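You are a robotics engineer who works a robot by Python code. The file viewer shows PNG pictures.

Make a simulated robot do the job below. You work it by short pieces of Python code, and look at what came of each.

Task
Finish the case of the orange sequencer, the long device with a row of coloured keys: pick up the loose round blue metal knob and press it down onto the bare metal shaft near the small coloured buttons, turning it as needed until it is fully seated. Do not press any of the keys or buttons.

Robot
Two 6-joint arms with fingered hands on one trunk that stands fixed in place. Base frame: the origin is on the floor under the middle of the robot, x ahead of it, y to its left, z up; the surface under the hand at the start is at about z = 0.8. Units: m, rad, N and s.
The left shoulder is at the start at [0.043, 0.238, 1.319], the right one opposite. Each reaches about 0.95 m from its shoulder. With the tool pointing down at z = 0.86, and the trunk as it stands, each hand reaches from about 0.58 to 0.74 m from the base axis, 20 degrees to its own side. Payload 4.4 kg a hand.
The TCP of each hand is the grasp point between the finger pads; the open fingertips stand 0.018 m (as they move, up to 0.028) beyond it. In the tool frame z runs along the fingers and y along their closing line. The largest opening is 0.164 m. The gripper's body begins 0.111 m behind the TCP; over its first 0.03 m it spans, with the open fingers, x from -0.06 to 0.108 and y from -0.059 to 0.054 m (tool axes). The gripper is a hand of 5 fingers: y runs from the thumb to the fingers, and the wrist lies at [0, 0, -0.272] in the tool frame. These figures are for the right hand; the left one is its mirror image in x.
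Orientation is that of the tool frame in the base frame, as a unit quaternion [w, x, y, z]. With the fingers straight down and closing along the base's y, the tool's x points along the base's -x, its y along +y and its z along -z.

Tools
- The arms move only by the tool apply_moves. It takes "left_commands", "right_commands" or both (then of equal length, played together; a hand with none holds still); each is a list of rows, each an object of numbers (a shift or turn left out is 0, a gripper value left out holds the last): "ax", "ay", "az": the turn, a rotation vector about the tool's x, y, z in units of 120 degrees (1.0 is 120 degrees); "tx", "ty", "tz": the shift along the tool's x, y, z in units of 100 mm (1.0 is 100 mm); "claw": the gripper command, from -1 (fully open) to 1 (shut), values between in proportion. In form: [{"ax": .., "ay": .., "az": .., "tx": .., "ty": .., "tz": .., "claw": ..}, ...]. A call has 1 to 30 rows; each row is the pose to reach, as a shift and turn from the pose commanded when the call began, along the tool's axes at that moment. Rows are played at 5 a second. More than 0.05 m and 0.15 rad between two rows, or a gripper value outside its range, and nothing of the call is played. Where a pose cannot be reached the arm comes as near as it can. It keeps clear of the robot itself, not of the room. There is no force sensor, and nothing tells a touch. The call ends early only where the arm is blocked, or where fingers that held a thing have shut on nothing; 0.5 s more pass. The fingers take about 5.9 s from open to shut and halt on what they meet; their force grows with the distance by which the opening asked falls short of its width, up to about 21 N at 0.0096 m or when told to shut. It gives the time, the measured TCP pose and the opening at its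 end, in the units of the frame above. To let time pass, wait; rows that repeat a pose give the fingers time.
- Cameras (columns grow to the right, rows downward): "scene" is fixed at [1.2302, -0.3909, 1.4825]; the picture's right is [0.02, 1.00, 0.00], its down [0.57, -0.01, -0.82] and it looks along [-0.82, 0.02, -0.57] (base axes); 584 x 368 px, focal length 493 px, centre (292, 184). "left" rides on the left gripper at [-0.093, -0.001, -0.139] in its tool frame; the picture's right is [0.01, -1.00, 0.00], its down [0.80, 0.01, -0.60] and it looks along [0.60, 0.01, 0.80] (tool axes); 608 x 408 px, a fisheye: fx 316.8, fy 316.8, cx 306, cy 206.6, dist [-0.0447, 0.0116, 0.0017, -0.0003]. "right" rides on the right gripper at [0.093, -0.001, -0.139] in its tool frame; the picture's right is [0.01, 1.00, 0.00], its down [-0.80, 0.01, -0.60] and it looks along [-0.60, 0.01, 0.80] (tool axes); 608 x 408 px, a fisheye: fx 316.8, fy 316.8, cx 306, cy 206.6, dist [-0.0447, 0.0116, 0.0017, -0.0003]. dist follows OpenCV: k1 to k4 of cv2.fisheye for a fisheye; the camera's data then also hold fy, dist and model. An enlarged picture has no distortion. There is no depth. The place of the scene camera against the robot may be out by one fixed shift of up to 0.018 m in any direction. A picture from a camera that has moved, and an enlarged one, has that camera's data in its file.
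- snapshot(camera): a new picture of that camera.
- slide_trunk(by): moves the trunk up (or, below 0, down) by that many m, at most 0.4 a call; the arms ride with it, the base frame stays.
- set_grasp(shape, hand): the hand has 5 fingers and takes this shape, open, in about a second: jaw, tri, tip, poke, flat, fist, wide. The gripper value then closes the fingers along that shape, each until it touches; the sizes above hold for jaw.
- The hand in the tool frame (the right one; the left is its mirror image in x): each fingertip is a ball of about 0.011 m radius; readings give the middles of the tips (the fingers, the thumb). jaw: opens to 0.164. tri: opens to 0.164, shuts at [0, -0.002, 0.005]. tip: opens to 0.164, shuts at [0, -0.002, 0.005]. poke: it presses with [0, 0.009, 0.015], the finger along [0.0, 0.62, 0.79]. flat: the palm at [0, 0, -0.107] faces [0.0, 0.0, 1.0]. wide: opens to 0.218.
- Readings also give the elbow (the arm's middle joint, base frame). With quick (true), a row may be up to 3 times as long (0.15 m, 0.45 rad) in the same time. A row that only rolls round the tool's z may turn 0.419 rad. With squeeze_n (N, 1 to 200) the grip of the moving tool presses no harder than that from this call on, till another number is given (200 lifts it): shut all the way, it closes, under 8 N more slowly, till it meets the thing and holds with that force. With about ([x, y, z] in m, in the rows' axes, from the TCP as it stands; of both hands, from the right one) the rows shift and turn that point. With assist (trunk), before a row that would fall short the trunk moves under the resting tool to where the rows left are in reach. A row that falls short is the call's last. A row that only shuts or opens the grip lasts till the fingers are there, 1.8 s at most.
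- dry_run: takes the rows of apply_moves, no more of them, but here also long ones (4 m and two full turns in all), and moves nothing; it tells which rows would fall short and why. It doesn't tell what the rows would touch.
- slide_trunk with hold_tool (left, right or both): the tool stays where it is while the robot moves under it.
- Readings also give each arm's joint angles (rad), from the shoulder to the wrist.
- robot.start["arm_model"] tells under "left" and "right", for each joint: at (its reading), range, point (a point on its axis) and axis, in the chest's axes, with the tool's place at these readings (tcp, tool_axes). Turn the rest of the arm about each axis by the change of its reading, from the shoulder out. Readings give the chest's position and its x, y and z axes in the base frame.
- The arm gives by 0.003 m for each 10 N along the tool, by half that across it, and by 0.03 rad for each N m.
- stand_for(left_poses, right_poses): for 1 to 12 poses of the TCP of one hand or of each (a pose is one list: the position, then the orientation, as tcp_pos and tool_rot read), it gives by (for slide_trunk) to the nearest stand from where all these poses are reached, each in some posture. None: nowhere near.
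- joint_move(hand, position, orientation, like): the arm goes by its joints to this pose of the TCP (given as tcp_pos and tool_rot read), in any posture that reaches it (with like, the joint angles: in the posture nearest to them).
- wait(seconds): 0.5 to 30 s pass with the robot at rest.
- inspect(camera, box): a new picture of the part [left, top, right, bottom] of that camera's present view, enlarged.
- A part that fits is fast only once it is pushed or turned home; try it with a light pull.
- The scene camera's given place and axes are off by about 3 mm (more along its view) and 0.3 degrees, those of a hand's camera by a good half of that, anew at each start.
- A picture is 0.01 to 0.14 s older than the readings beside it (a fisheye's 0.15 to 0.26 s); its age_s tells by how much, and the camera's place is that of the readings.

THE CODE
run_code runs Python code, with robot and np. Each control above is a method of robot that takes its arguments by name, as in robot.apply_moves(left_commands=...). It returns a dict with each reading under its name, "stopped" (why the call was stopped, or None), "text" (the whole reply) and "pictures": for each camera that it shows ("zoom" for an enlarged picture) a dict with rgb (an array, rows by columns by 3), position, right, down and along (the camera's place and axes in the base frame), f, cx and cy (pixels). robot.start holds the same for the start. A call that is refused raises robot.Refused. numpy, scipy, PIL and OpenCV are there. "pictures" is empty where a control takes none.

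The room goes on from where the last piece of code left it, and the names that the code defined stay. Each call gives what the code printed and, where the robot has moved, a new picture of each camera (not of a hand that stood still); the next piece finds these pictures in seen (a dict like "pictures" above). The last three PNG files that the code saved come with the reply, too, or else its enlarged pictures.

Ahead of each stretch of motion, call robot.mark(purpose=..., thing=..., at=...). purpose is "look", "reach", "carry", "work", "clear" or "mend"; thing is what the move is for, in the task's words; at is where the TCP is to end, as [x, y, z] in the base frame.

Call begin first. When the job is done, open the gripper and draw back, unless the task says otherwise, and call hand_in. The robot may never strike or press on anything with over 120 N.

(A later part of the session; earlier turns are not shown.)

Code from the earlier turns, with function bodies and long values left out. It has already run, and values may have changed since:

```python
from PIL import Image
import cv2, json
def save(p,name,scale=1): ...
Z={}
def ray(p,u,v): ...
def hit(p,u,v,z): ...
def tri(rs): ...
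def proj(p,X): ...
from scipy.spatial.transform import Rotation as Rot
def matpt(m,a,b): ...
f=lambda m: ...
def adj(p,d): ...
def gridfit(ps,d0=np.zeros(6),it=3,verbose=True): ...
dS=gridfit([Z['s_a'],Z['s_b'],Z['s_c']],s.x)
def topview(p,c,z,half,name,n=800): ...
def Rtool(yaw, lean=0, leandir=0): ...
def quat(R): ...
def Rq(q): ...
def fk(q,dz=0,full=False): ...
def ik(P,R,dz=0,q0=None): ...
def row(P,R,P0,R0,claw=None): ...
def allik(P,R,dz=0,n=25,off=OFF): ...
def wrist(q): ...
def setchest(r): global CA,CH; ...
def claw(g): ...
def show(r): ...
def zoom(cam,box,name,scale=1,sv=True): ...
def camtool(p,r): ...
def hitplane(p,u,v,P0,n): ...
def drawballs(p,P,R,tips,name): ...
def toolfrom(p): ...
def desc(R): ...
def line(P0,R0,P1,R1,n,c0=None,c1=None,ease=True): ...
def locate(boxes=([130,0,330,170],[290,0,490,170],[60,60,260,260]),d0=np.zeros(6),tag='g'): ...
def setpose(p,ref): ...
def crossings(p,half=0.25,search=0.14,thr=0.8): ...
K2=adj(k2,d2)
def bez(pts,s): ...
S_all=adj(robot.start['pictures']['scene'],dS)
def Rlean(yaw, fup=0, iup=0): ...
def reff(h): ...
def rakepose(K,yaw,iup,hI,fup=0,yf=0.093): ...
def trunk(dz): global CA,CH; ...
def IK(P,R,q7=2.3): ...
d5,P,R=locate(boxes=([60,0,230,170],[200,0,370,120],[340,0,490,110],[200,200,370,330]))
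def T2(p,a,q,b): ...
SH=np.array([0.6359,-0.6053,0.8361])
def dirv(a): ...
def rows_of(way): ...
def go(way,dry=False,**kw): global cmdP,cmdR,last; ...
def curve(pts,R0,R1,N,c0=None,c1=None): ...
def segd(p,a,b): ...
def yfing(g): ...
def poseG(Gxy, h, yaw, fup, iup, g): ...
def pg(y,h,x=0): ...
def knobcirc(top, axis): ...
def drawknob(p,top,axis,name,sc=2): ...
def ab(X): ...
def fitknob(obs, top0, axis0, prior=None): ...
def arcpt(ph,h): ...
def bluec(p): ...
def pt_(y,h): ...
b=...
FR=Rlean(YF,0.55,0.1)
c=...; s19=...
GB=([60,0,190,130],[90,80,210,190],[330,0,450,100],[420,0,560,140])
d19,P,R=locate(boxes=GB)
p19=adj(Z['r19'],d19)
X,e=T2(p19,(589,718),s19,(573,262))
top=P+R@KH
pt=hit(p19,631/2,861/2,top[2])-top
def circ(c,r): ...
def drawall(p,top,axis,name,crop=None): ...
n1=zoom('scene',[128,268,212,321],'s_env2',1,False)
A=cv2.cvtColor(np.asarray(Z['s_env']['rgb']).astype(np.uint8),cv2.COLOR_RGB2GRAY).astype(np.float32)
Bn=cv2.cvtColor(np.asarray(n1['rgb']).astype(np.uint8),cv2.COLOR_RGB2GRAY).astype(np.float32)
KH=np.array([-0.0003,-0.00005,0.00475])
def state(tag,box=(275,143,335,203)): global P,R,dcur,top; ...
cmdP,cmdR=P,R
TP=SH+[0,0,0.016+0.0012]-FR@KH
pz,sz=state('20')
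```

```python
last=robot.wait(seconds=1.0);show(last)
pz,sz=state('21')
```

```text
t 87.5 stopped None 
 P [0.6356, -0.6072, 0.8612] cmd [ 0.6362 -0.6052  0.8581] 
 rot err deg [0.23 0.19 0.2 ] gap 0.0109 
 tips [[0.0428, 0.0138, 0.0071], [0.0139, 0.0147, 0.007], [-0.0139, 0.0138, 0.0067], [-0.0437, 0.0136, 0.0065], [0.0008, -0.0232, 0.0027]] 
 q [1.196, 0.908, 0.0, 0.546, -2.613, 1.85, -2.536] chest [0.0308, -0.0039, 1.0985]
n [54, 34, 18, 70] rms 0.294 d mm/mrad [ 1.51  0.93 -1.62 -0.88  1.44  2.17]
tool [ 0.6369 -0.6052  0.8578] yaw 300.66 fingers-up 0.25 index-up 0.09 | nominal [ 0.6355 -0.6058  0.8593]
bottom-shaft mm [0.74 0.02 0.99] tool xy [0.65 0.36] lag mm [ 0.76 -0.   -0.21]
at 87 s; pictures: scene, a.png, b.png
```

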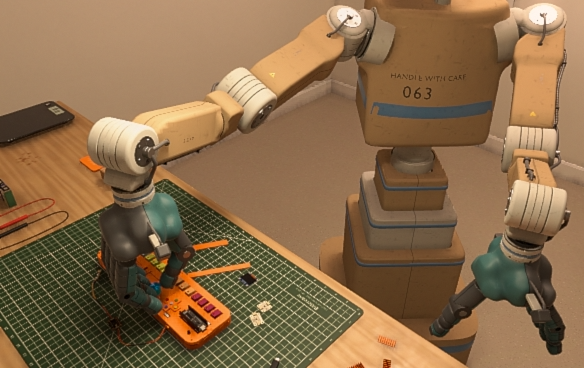

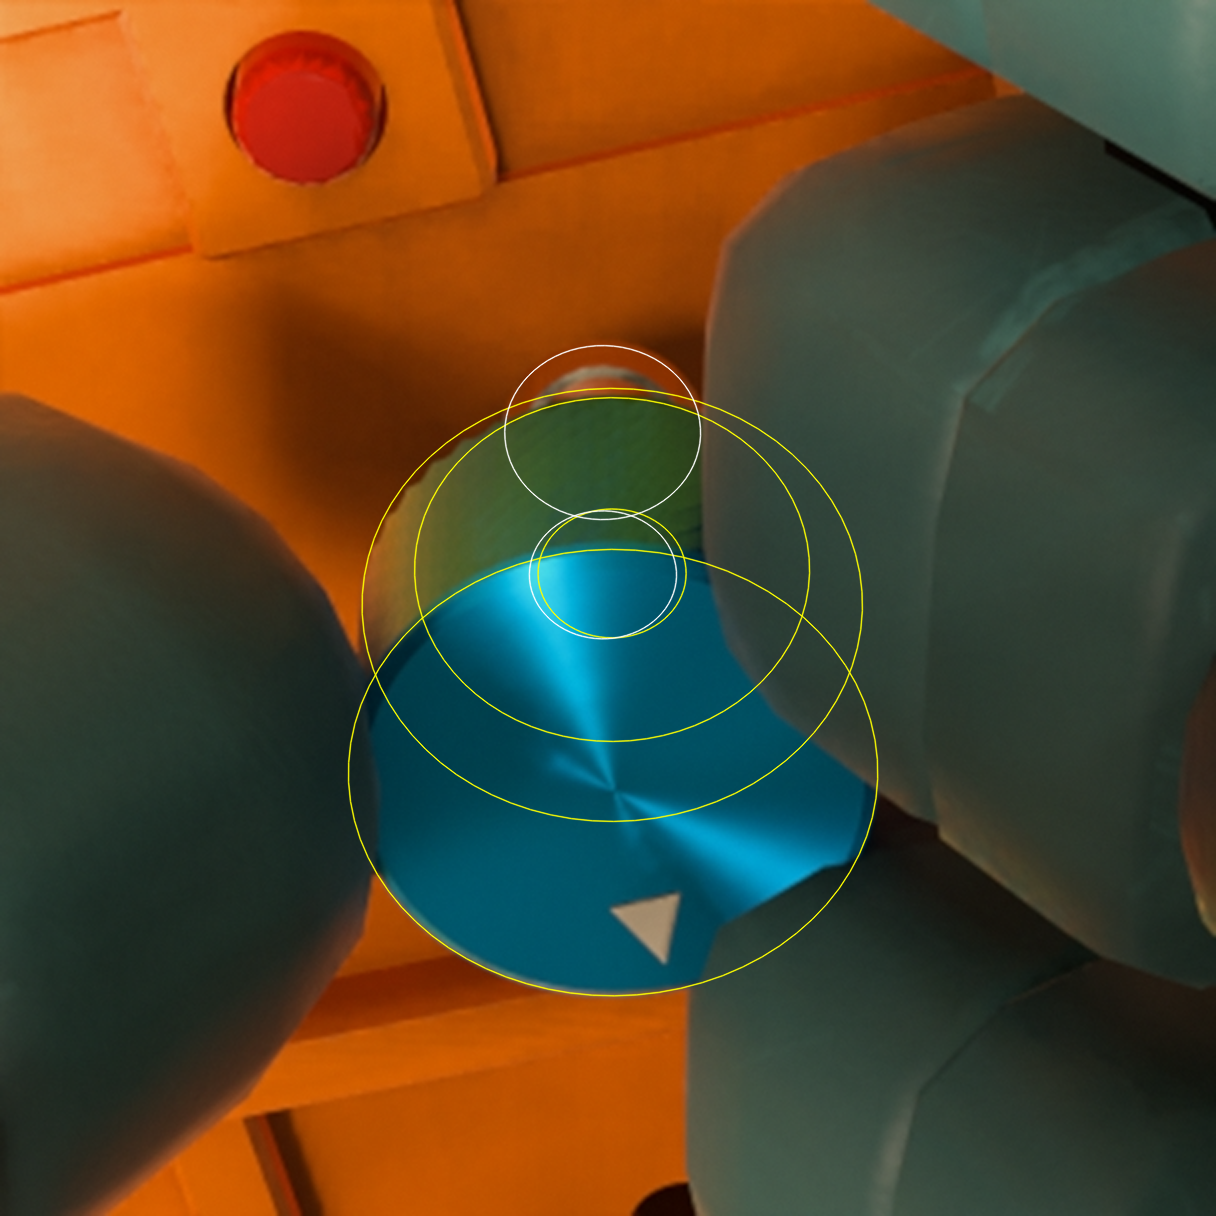

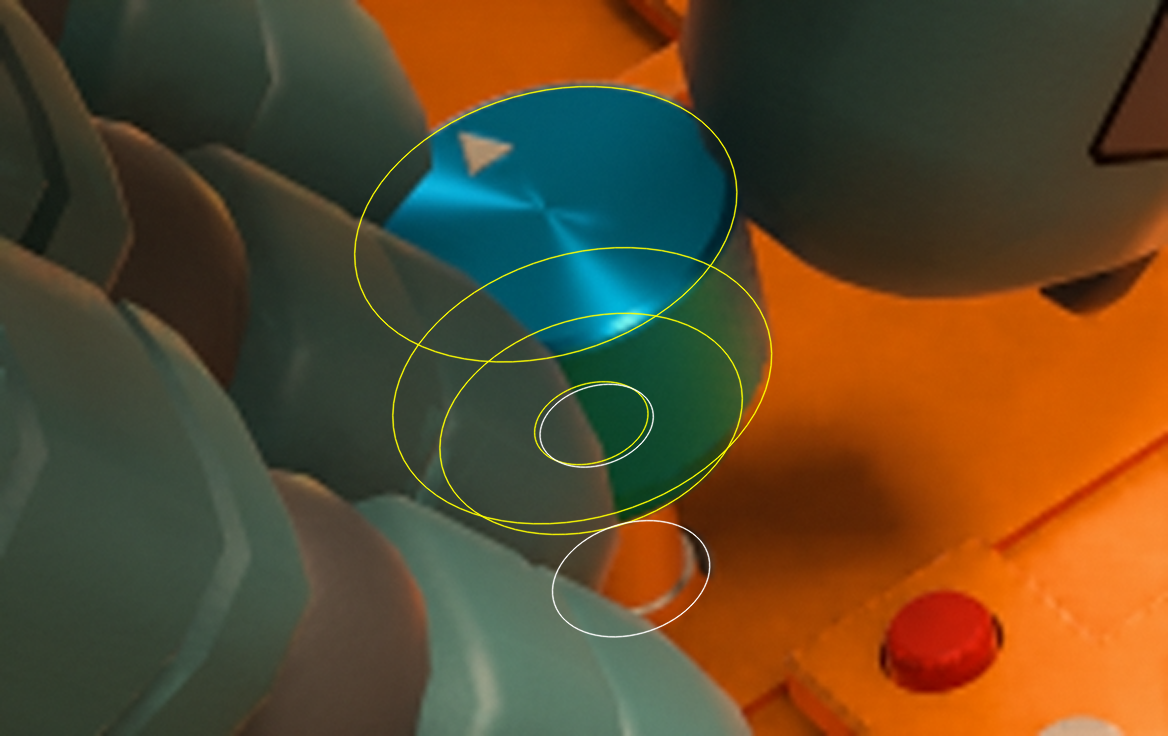

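```python
print(T2(pz,(615,791),sz,(545,208)),top)
cmdP,cmdR=P,R
TP=cmdP+np.r_[(R@[-0.00072,-0.00036,0])[:2],0]
robot.mark(purpose='work',thing='blue knob',at=[TP[0],TP[1],0.845])
way=[((cmdP+TP)/2,cmdR,None),(TP,cmdR,None)]+[(TP-[0,0,z*1e-3],cmdR,None) for z in (0.2,0.5,0.9,1.4,2.0,2.6,3.2)]
go(way)
pz,sz=state('22')
```

```text
(array([ 0.6373, -0.605 ,  0.8543]), np.float64(0.02)) [ 0.6366 -0.6053  0.8531]
t 89.6 stopped None 
 P [0.6356, -0.6075, 0.8587] cmd [ 0.6361 -0.6052  0.8546] 
 rot err deg [-0.02  0.03 -0.06] gap 0.0109 
 tips [[0.0428, 0.0138, 0.0071], [0.0139, 0.0147, 0.007], [-0.0139, 0.0138, 0.0067], [-0.0437, 0.0136, 0.0065], [0.0008, -0.0232, 0.0027]] 
 q [1.187, 0.906, 0.0, 0.557, -2.606, 1.85, -2.532] chest [0.0304, -0.0036, 1.0985]
["right joints allow a turn about the tool's z of: [5.585, -0.349]"]
n [51, 34, 18, 68] rms 0.299 d mm/mrad [-0.23  1.14 -0.48  0.31 -0.09  1.49]
tool [ 0.636  -0.6051  0.8558] yaw 300.64 fingers-up 0.28 index-up 0.13 | nominal [ 0.6361 -0.6061  0.8563]
bottom-shaft mm [-0.19  0.13 -1.03] tool xy [-0.1 -0.2] lag mm [-0.13  0.16  1.18]
at 90 s; pictures: scene, a.png, b.png
```

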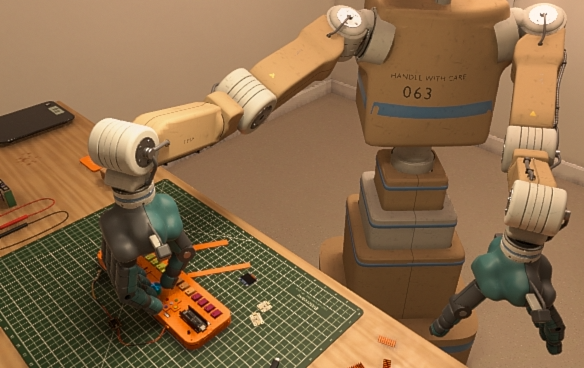

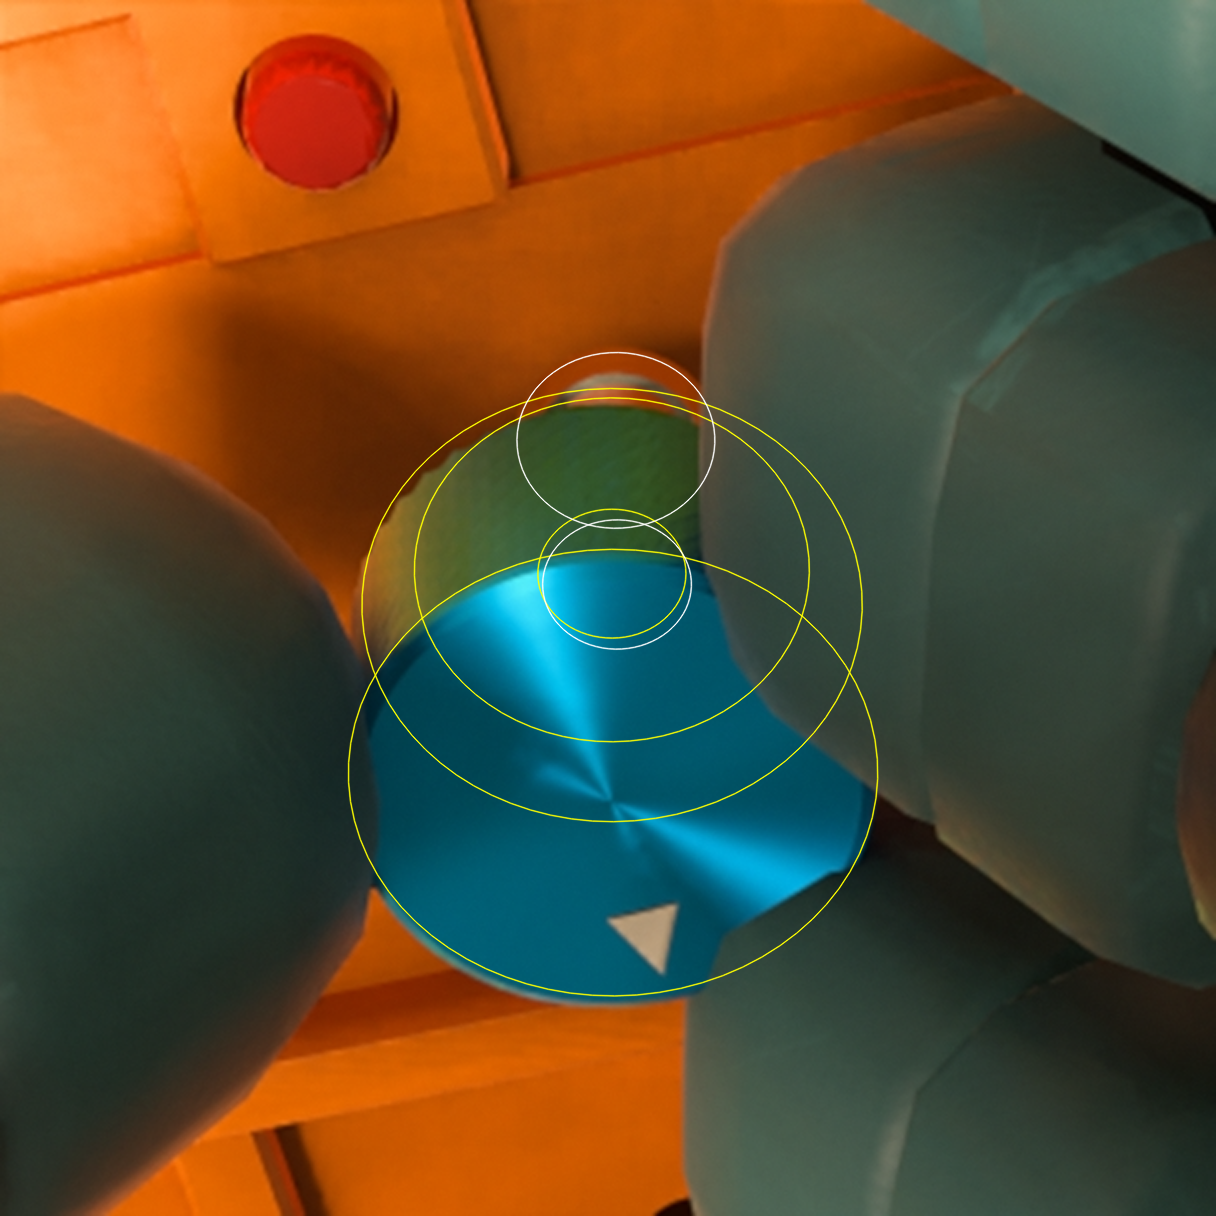

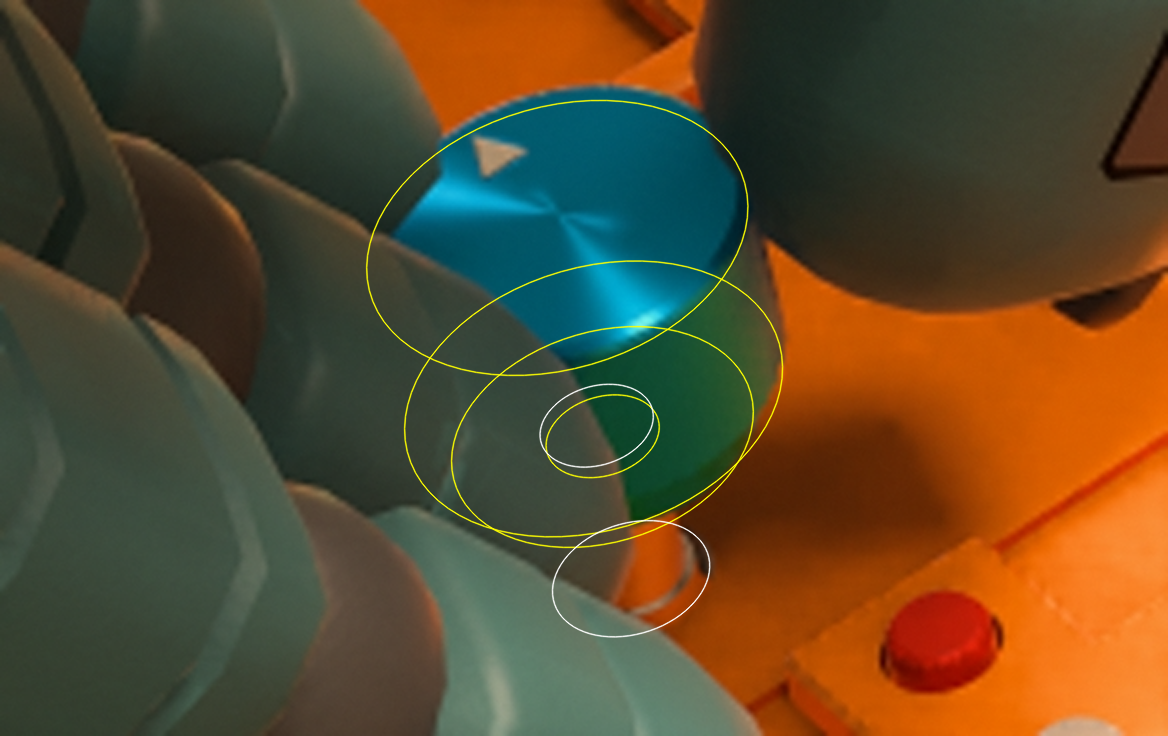

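```python
def centre(p,guess,rad=None):
    # centre of the brushed fan pattern: point to which all intensity gradients are perpendicular
    g=cv2.GaussianBlur(np.asarray(p['rgb']).astype(np.float32)[...,1:].mean(2),(0,0),1.0);gx=cv2.Sobel(g,cv2.CV_32F,1,0);gy=cv2.Sobel(g,cv2.CV_32F,0,1)
    c=np.array(guess)/2-0.5;yy,xx=np.mgrid[:g.shape[0],:g.shape[1]]
    pxmm=p['f']/np.linalg.norm(SH+[0,0,0.016]-p['position'])*1e-3
    for k in range(4):
        r=np.hypot(xx-c[0],yy-c[1]);m=(r>0.7*pxmm)&(r<3.0*pxmm)
        A=np.c_[gx[m],gy[m]];b=gx[m]*xx[m]+gy[m]*yy[m];c=np.linalg.lstsq(A,b,rcond=None)[0]
    return (c+0.5)*2
def tricen(p,guess,rad=40):
    im=np.asarray(p['rgb']).astype(float);yy,xx=np.mgrid[:im.shape[0],:im.shape[1]];m=np.hypot(xx-guess[0]/2,yy-guess[1]/2)<rad/2
    r=im[...,0];hi=np.percentile(r[m],95);w=np.clip((r/hi-0.3)/0.4,0,1)*m
    return np.array([(w*xx).sum(),(w*yy).sum()])/w.sum()*2+1
ch=centre(pz,(611,802));cs=centre(sz,(558,214));print(ch,cs)
th=tricen(pz,(649,932),50);ts=tricen(sz,(496,156),36);print(th,ts)
print(T2(pz,ch,sz,cs),T2(pz,th,sz,ts))
for z in (0.8516,0.8521,0.8526):
    print(z,[(R.T@np.r_[(hit(p_,c_[0]/2,c_[1]/2,z)-SH)[:2],0]*1000).round(2)[:2] for p_,c_ in ((pz,ch),(sz,cs))])
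X=hit(pz,ch[0]/2,ch[1]/2,0.8521);drawall(pz,X,[0,0,1],'a.png');drawall(sz,X,[0,0,1],'b.png')
```

```text
[605.8513 797.5034] [560.379  213.3948]
[648.8204 933.033 ] [495.084  154.6525]
(array([ 0.6361, -0.6046,  0.8527]), np.float64(0.0)) (array([ 0.6318, -0.6091,  0.8527]), np.float64(0.08))
0.8516 [array([-0.14, -0.48]), array([-0.53, -0.68])]
0.8521 [array([ 0.19, -0.49]), array([-0.02, -0.59])]
0.8526 [array([ 0.51, -0.49]), array([ 0.48, -0.5 ])]
at 90 s; pictures: a.png, b.png
```

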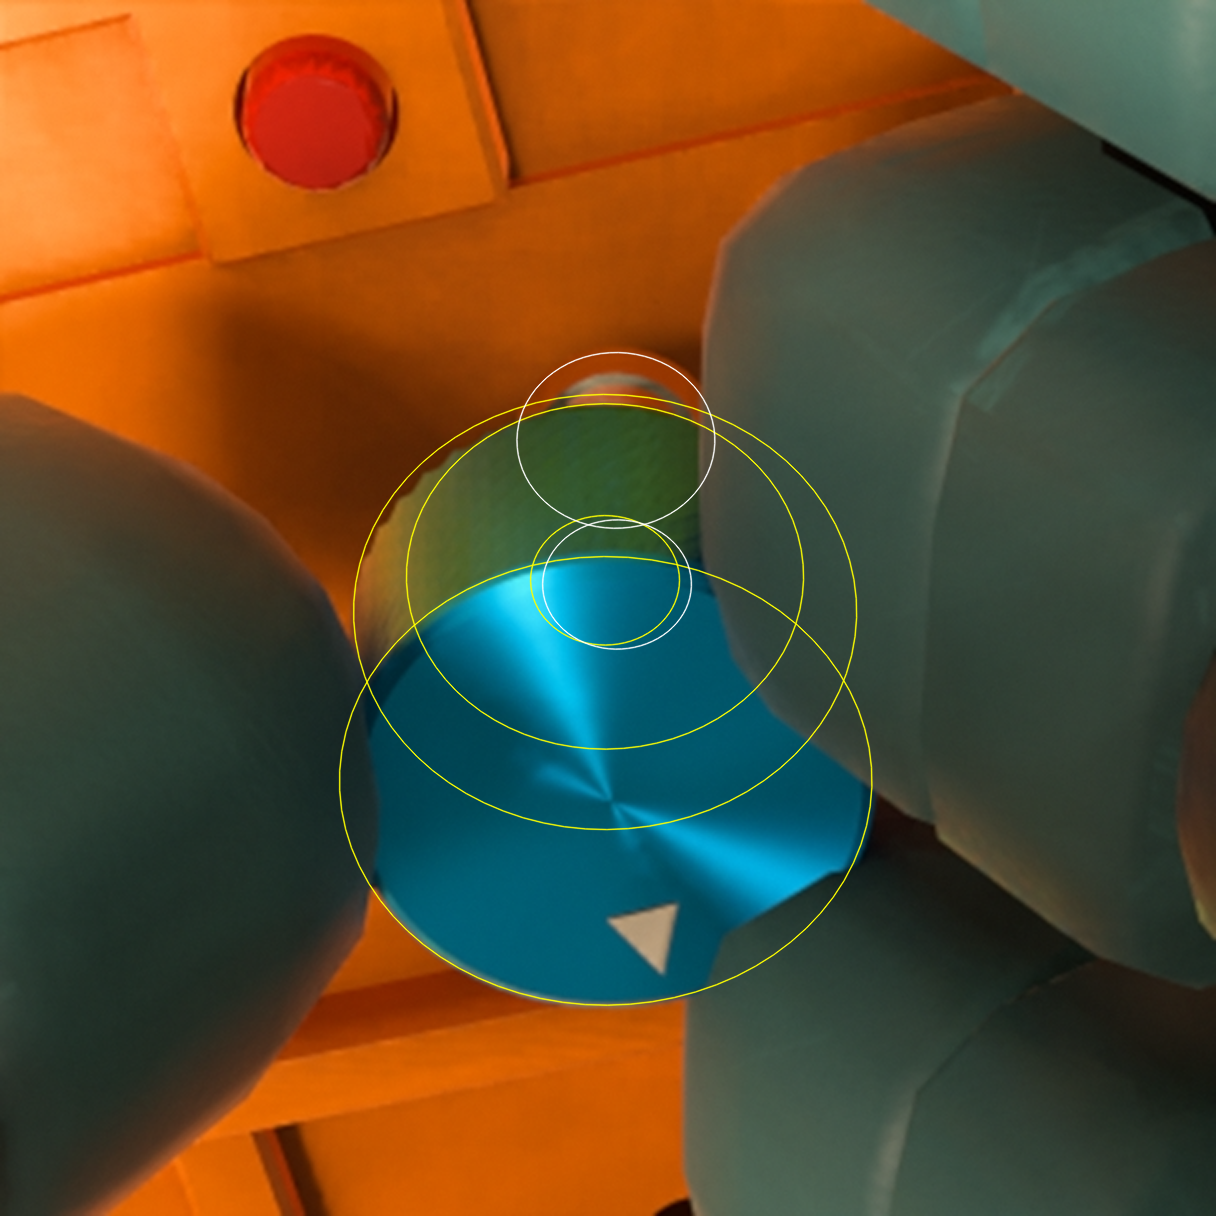

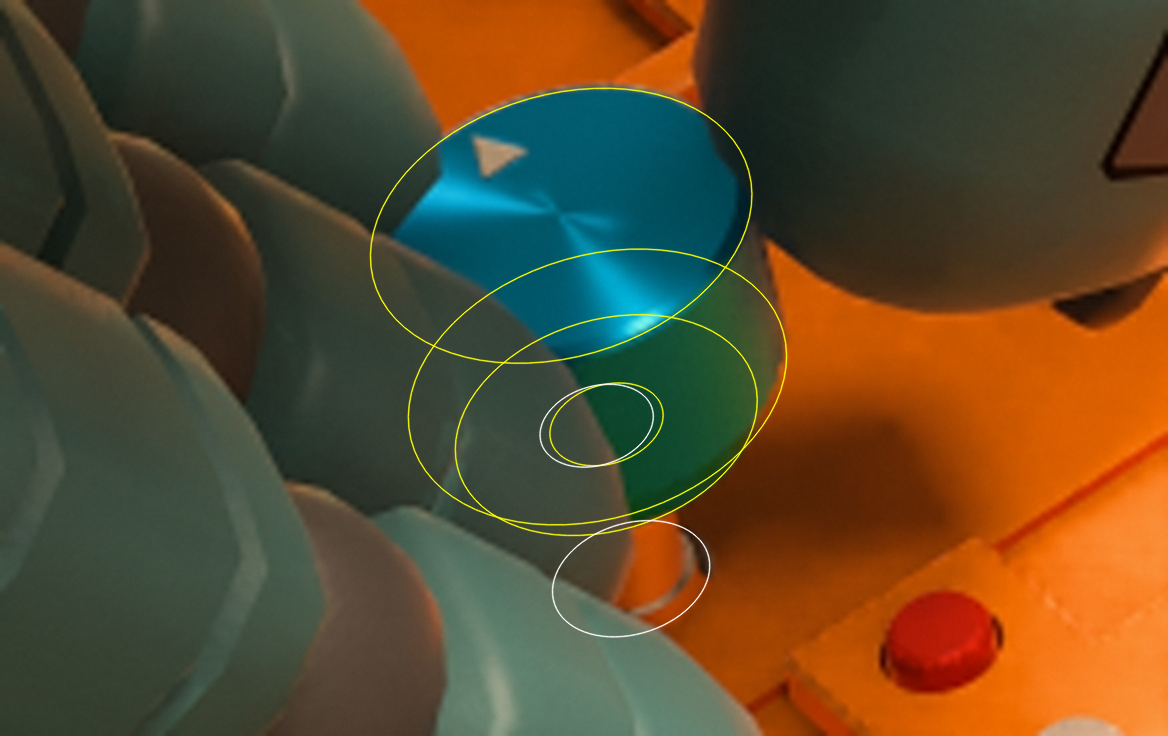

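```python
# distance of the pointer's centroid from the knob's centre, from the picture on the mat
tc=tricen(K2,(640,813),45);X=hit(K2,tc[0]/2,tc[1]/2,0.8174)-hit(K2,617/2,706/2,0.8174);RT=np.linalg.norm(X);print(RT,np.degrees(np.arctan2(X[1],X[0]))%360)
def tv(x,y,z): return np.r_[(FR@[x*1e-3,y*1e-3,0])[:2],z*1e-3]
B0=cmdP.copy()
go([(B0+tv(*v),cmdR,None) for v in ((0,0.1,0.6),(-0.05,0.3,0.8),(-0.1,0.5,0.8),(-0.1,0.55,0.8),(-0.1,0.45,0.5),(-0.1,0.4,0),(-0.1,0.4,-0.4))])
pz,sz=state('23')
th=tricen(pz,(649,932),60);ts=tricen(sz,(496,160),50);print(th,ts,T2(pz,th,sz,ts))
```

```text
0.006066799042676105 185.74196415446087
t 91.0 stopped None 
 P [0.636, -0.6079, 0.8583] cmd [ 0.6362 -0.6056  0.8542] 
 rot err deg [-0.02  0.03 -0.06] gap 0.0109 
 tips [[0.0428, 0.0138, 0.0071], [0.0139, 0.0147, 0.007], [-0.0139, 0.0138, 0.0067], [-0.0437, 0.0136, 0.0065], [0.0008, -0.0232, 0.0027]] 
 q [1.192, 0.906, 0.0, 0.545, -2.611, 1.845, -2.536] chest [0.0304, -0.0036, 1.0985]
["right joints allow a turn about the tool's z of: [5.585, -0.349]"]
n [51, 34, 18, 68] rms 0.299 d mm/mrad [ 1.23  1.36 -0.63  0.28  0.72  4.32]
tool [ 0.6364 -0.6052  0.8556] yaw 300.65 fingers-up 0.23 index-up 0.09 | nominal [ 0.6351 -0.6062  0.8562]
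bottom-shaft mm [ 0.24  0.01 -1.23] tool xy [0.21 0.11] lag mm [0.18 0.44 1.38]
[649.4829 937.3552] [488.2356 155.6348] (array([ 0.6326, -0.6091,  0.8535]), np.float64(0.01))
at 91 s; pictures: scene, a.png, b.png
```

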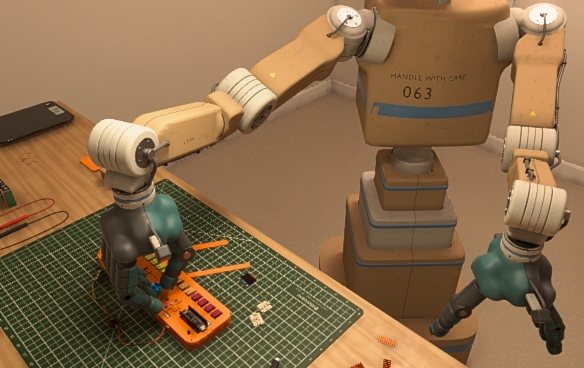

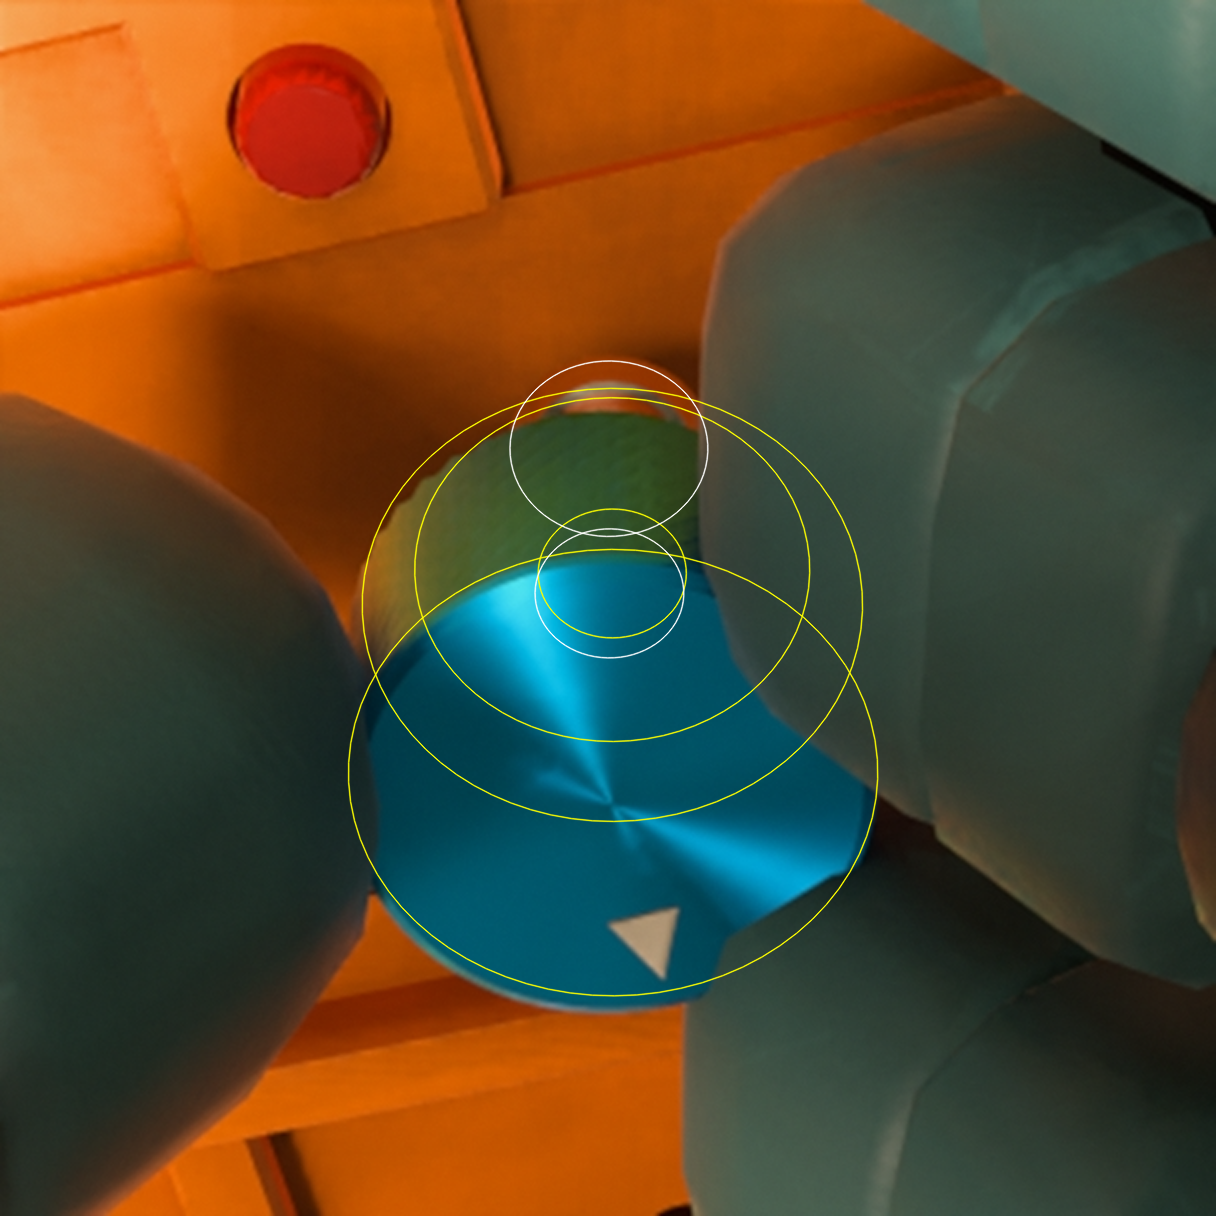

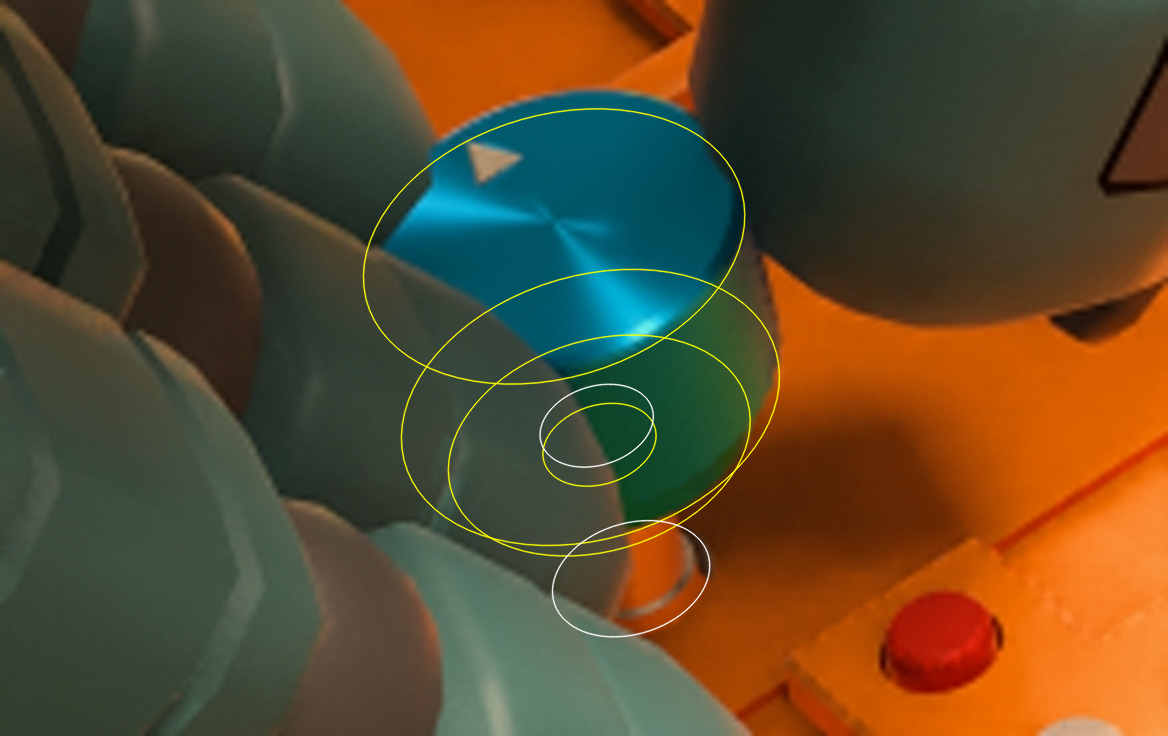

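```python
tiles=[]
for n,(u,v),h in [('bore',(612,548),90),('r11k',(581,737),100),('r9',(356,763),55),('d_k',(572,313),60),('board5',(209,245),55),('r7',(446,764),55),('r8',(448,768),55),('cab5',(464,523),35)]:
    im=np.asarray(Z[n]['rgb']).astype(np.float32)[(v-h)//2:(v+h)//2,(u-h)//2:(u+h)//2]
    im=cv2.resize(cv2.GaussianBlur(im,(0,0),0.7),(400,400),interpolation=cv2.INTER_CUBIC)
    yy,xx=np.mgrid[:400,:400];m=np.hypot(xx-200,yy-200)<95
    out=np.zeros_like(im)
    for c_ in (1,2):
        lo_,hi_=np.percentile(im[...,c_][m],[1,99]);out[...,c_]=(im[...,c_]-lo_+3)/(hi_-lo_+10)*255
    tiles.append(np.clip(out,0,255).astype(np.uint8))
Image.fromarray(np.vstack([np.hstack(tiles[:4]),np.hstack(tiles[4:])])).save('a.png')
pb=adj(Z['bore'],d5);print(np.linalg.norm(hit(pb,551/2,548/2,0.8173)-hit(pb,673/2,548/2,0.8173)))
```

```text
0.0061316313659035586
at 91 s; pictures: a.png
```

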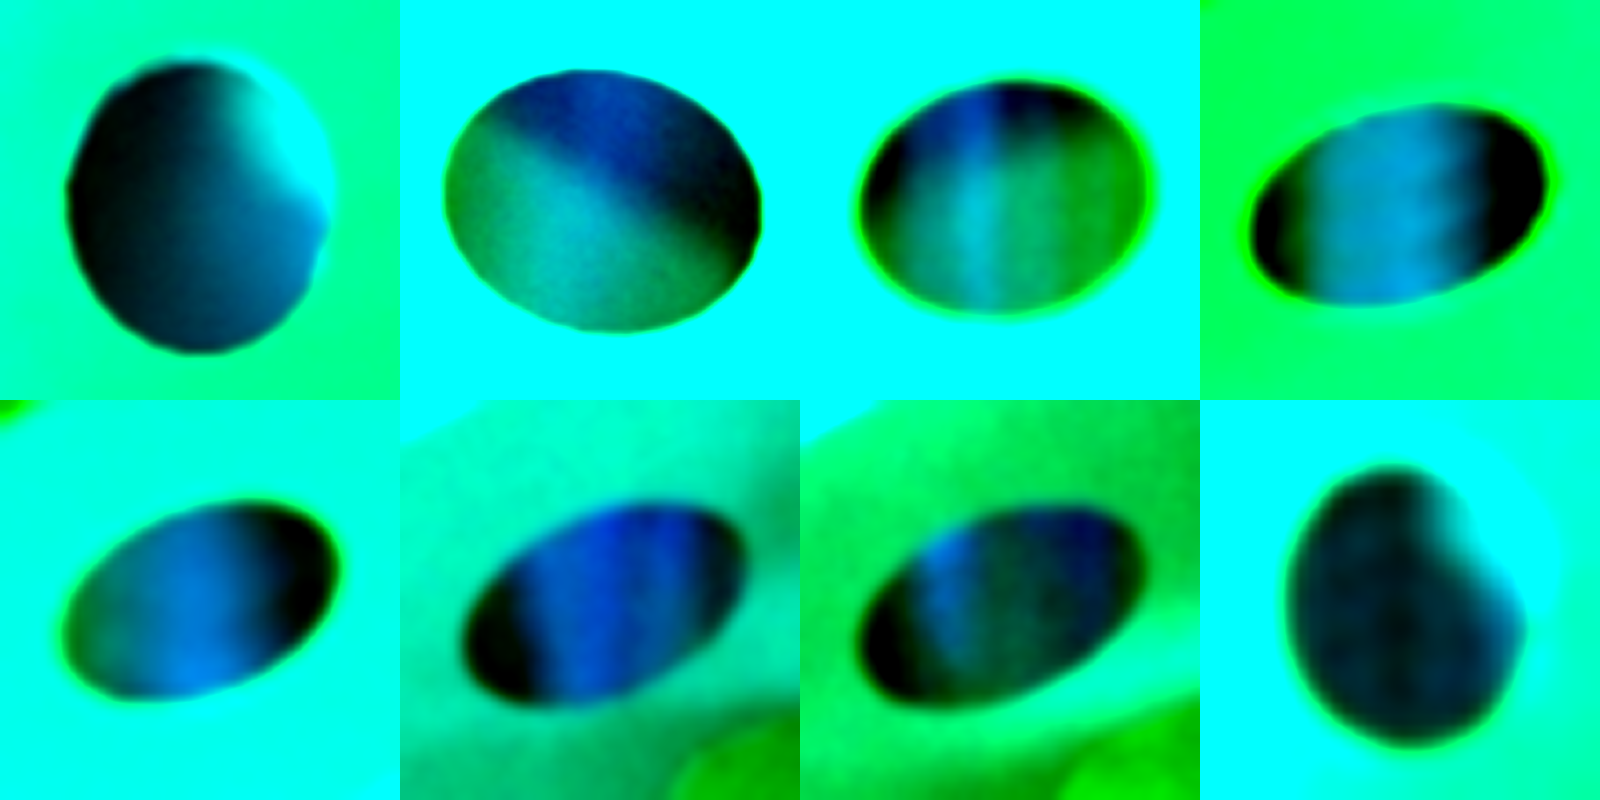

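```python
B0=cmdP.copy();BR=cmdR.copy()
def rz(a): return Rot.from_rotvec([0,0,np.radians(a)]).as_matrix()
robot.mark(purpose='work',thing='blue knob',at=[B0[0],B0[1],0.845])
angs=[-3,-7,-11,-15,-18,-15,-11,-7,-3,1,5,9,13,17,18,15,11,7,3,0]
go([(B0+tv(-0.2*min(1,(i+1)/4),0,0),rz(a)@BR,None) for i,a in enumerate(angs)])
pz,sz=state('24')
th=tricen(pz,(649,932),60);print(th)
```

```text
t 95.4 stopped None 
 P [0.6373, -0.6063, 0.8559] cmd [ 0.6361 -0.6057  0.8542] 
 rot err deg [0.14 0.31 0.08] gap 0.0108 
 tips [[0.0428, 0.0138, 0.0071], [0.0139, 0.0147, 0.007], [-0.0139, 0.0138, 0.0067], [-0.0437, 0.0136, 0.0065], [0.0008, -0.0232, 0.0027]] 
 q [1.196, 0.904, 0.0, 0.536, -2.616, 1.845, -2.539] chest [0.0309, -0.0038, 1.0985]
["right joints allow a turn about the tool's z of: [5.585, -0.349]"]
n [49, 34, 18, 68] rms 0.303 d mm/mrad [-2.53  4.54 -1.61 -6.06 -2.83 28.92]
tool [ 0.6354 -0.6058  0.8542] yaw 302.30 fingers-up 0.54 index-up -0.13 | nominal [ 0.6361 -0.6072  0.8557]
bottom-shaft mm [-0.73 -0.63 -2.64] tool xy [-0.96  0.14] lag mm [-0.62 -0.05 -0.04]
[654.5588 946.939 ]
at 95 s; pictures: scene, a.png, b.png
```

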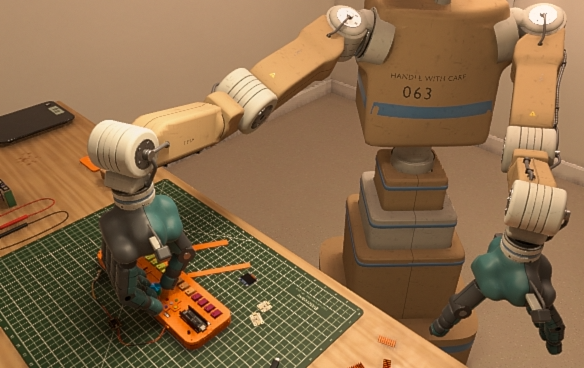

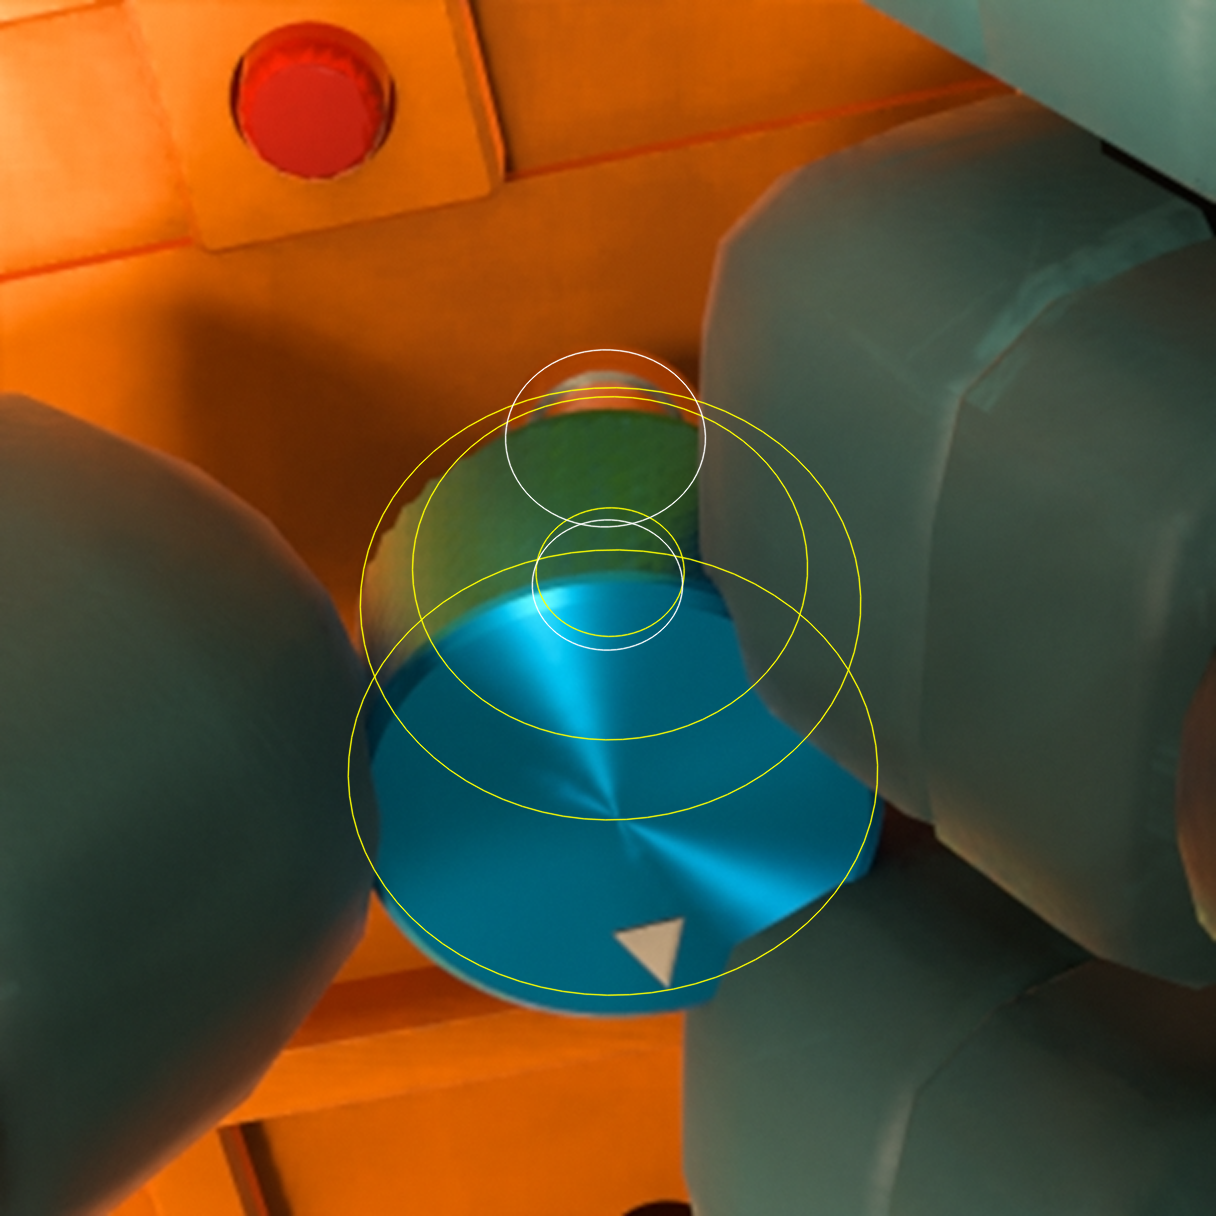

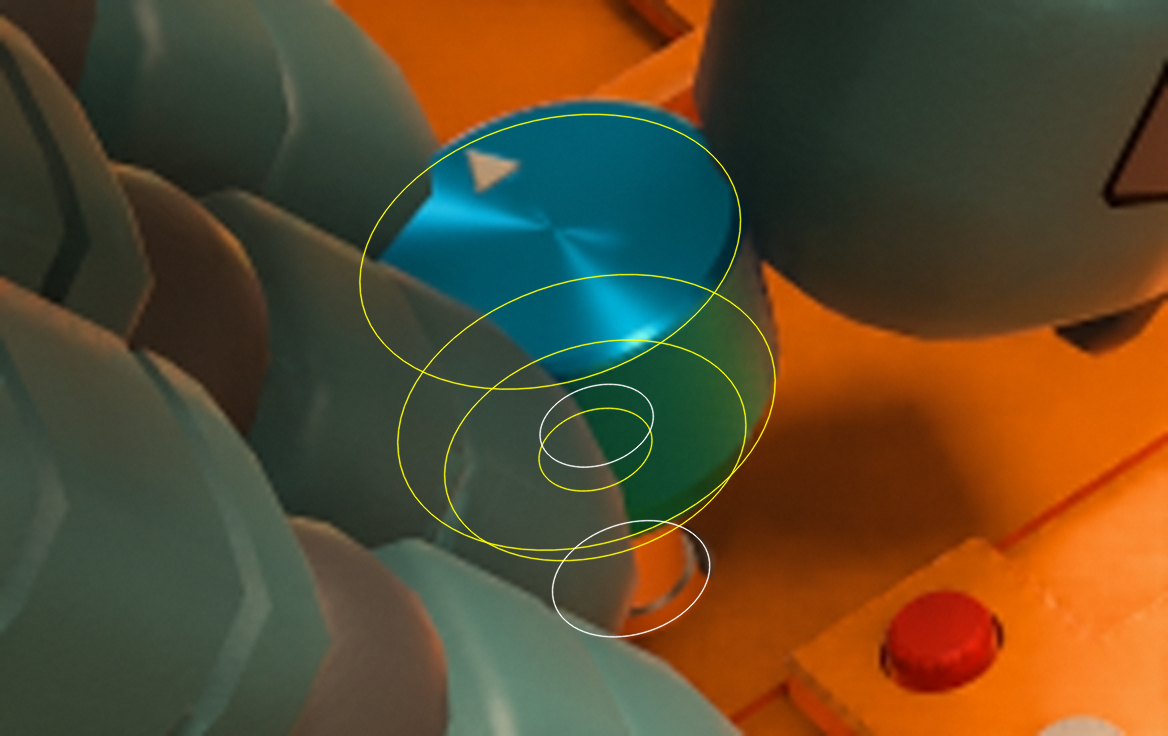

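```python
last=robot.wait(seconds=0.8)
pz,sz=state('25')
th=tricen(pz,(654,946),60);ts=tricen(sz,(491,170),36);print(th,ts,T2(pz,th,sz,ts))
save(pz,'c.png',2)
```

```text
n [49, 34, 18, 67] rms 0.303 d mm/mrad [-0.07  1.72 -0.92 -0.22  0.59  2.04]
tool [ 0.636  -0.6055  0.8539] yaw 300.81 fingers-up 0.09 index-up -0.15 | nominal [ 0.636  -0.6071  0.8548]
bottom-shaft mm [-0.22 -0.37 -2.93] tool xy [-0.38  0.21] lag mm [-0.08  0.16 -0.32]
[655.2279 950.2125] [480.9383 166.1793] (array([ 0.6318, -0.6099,  0.8519]), np.float64(0.01))
at 96 s; pictures: scene, a.png, b.png, c.png
```

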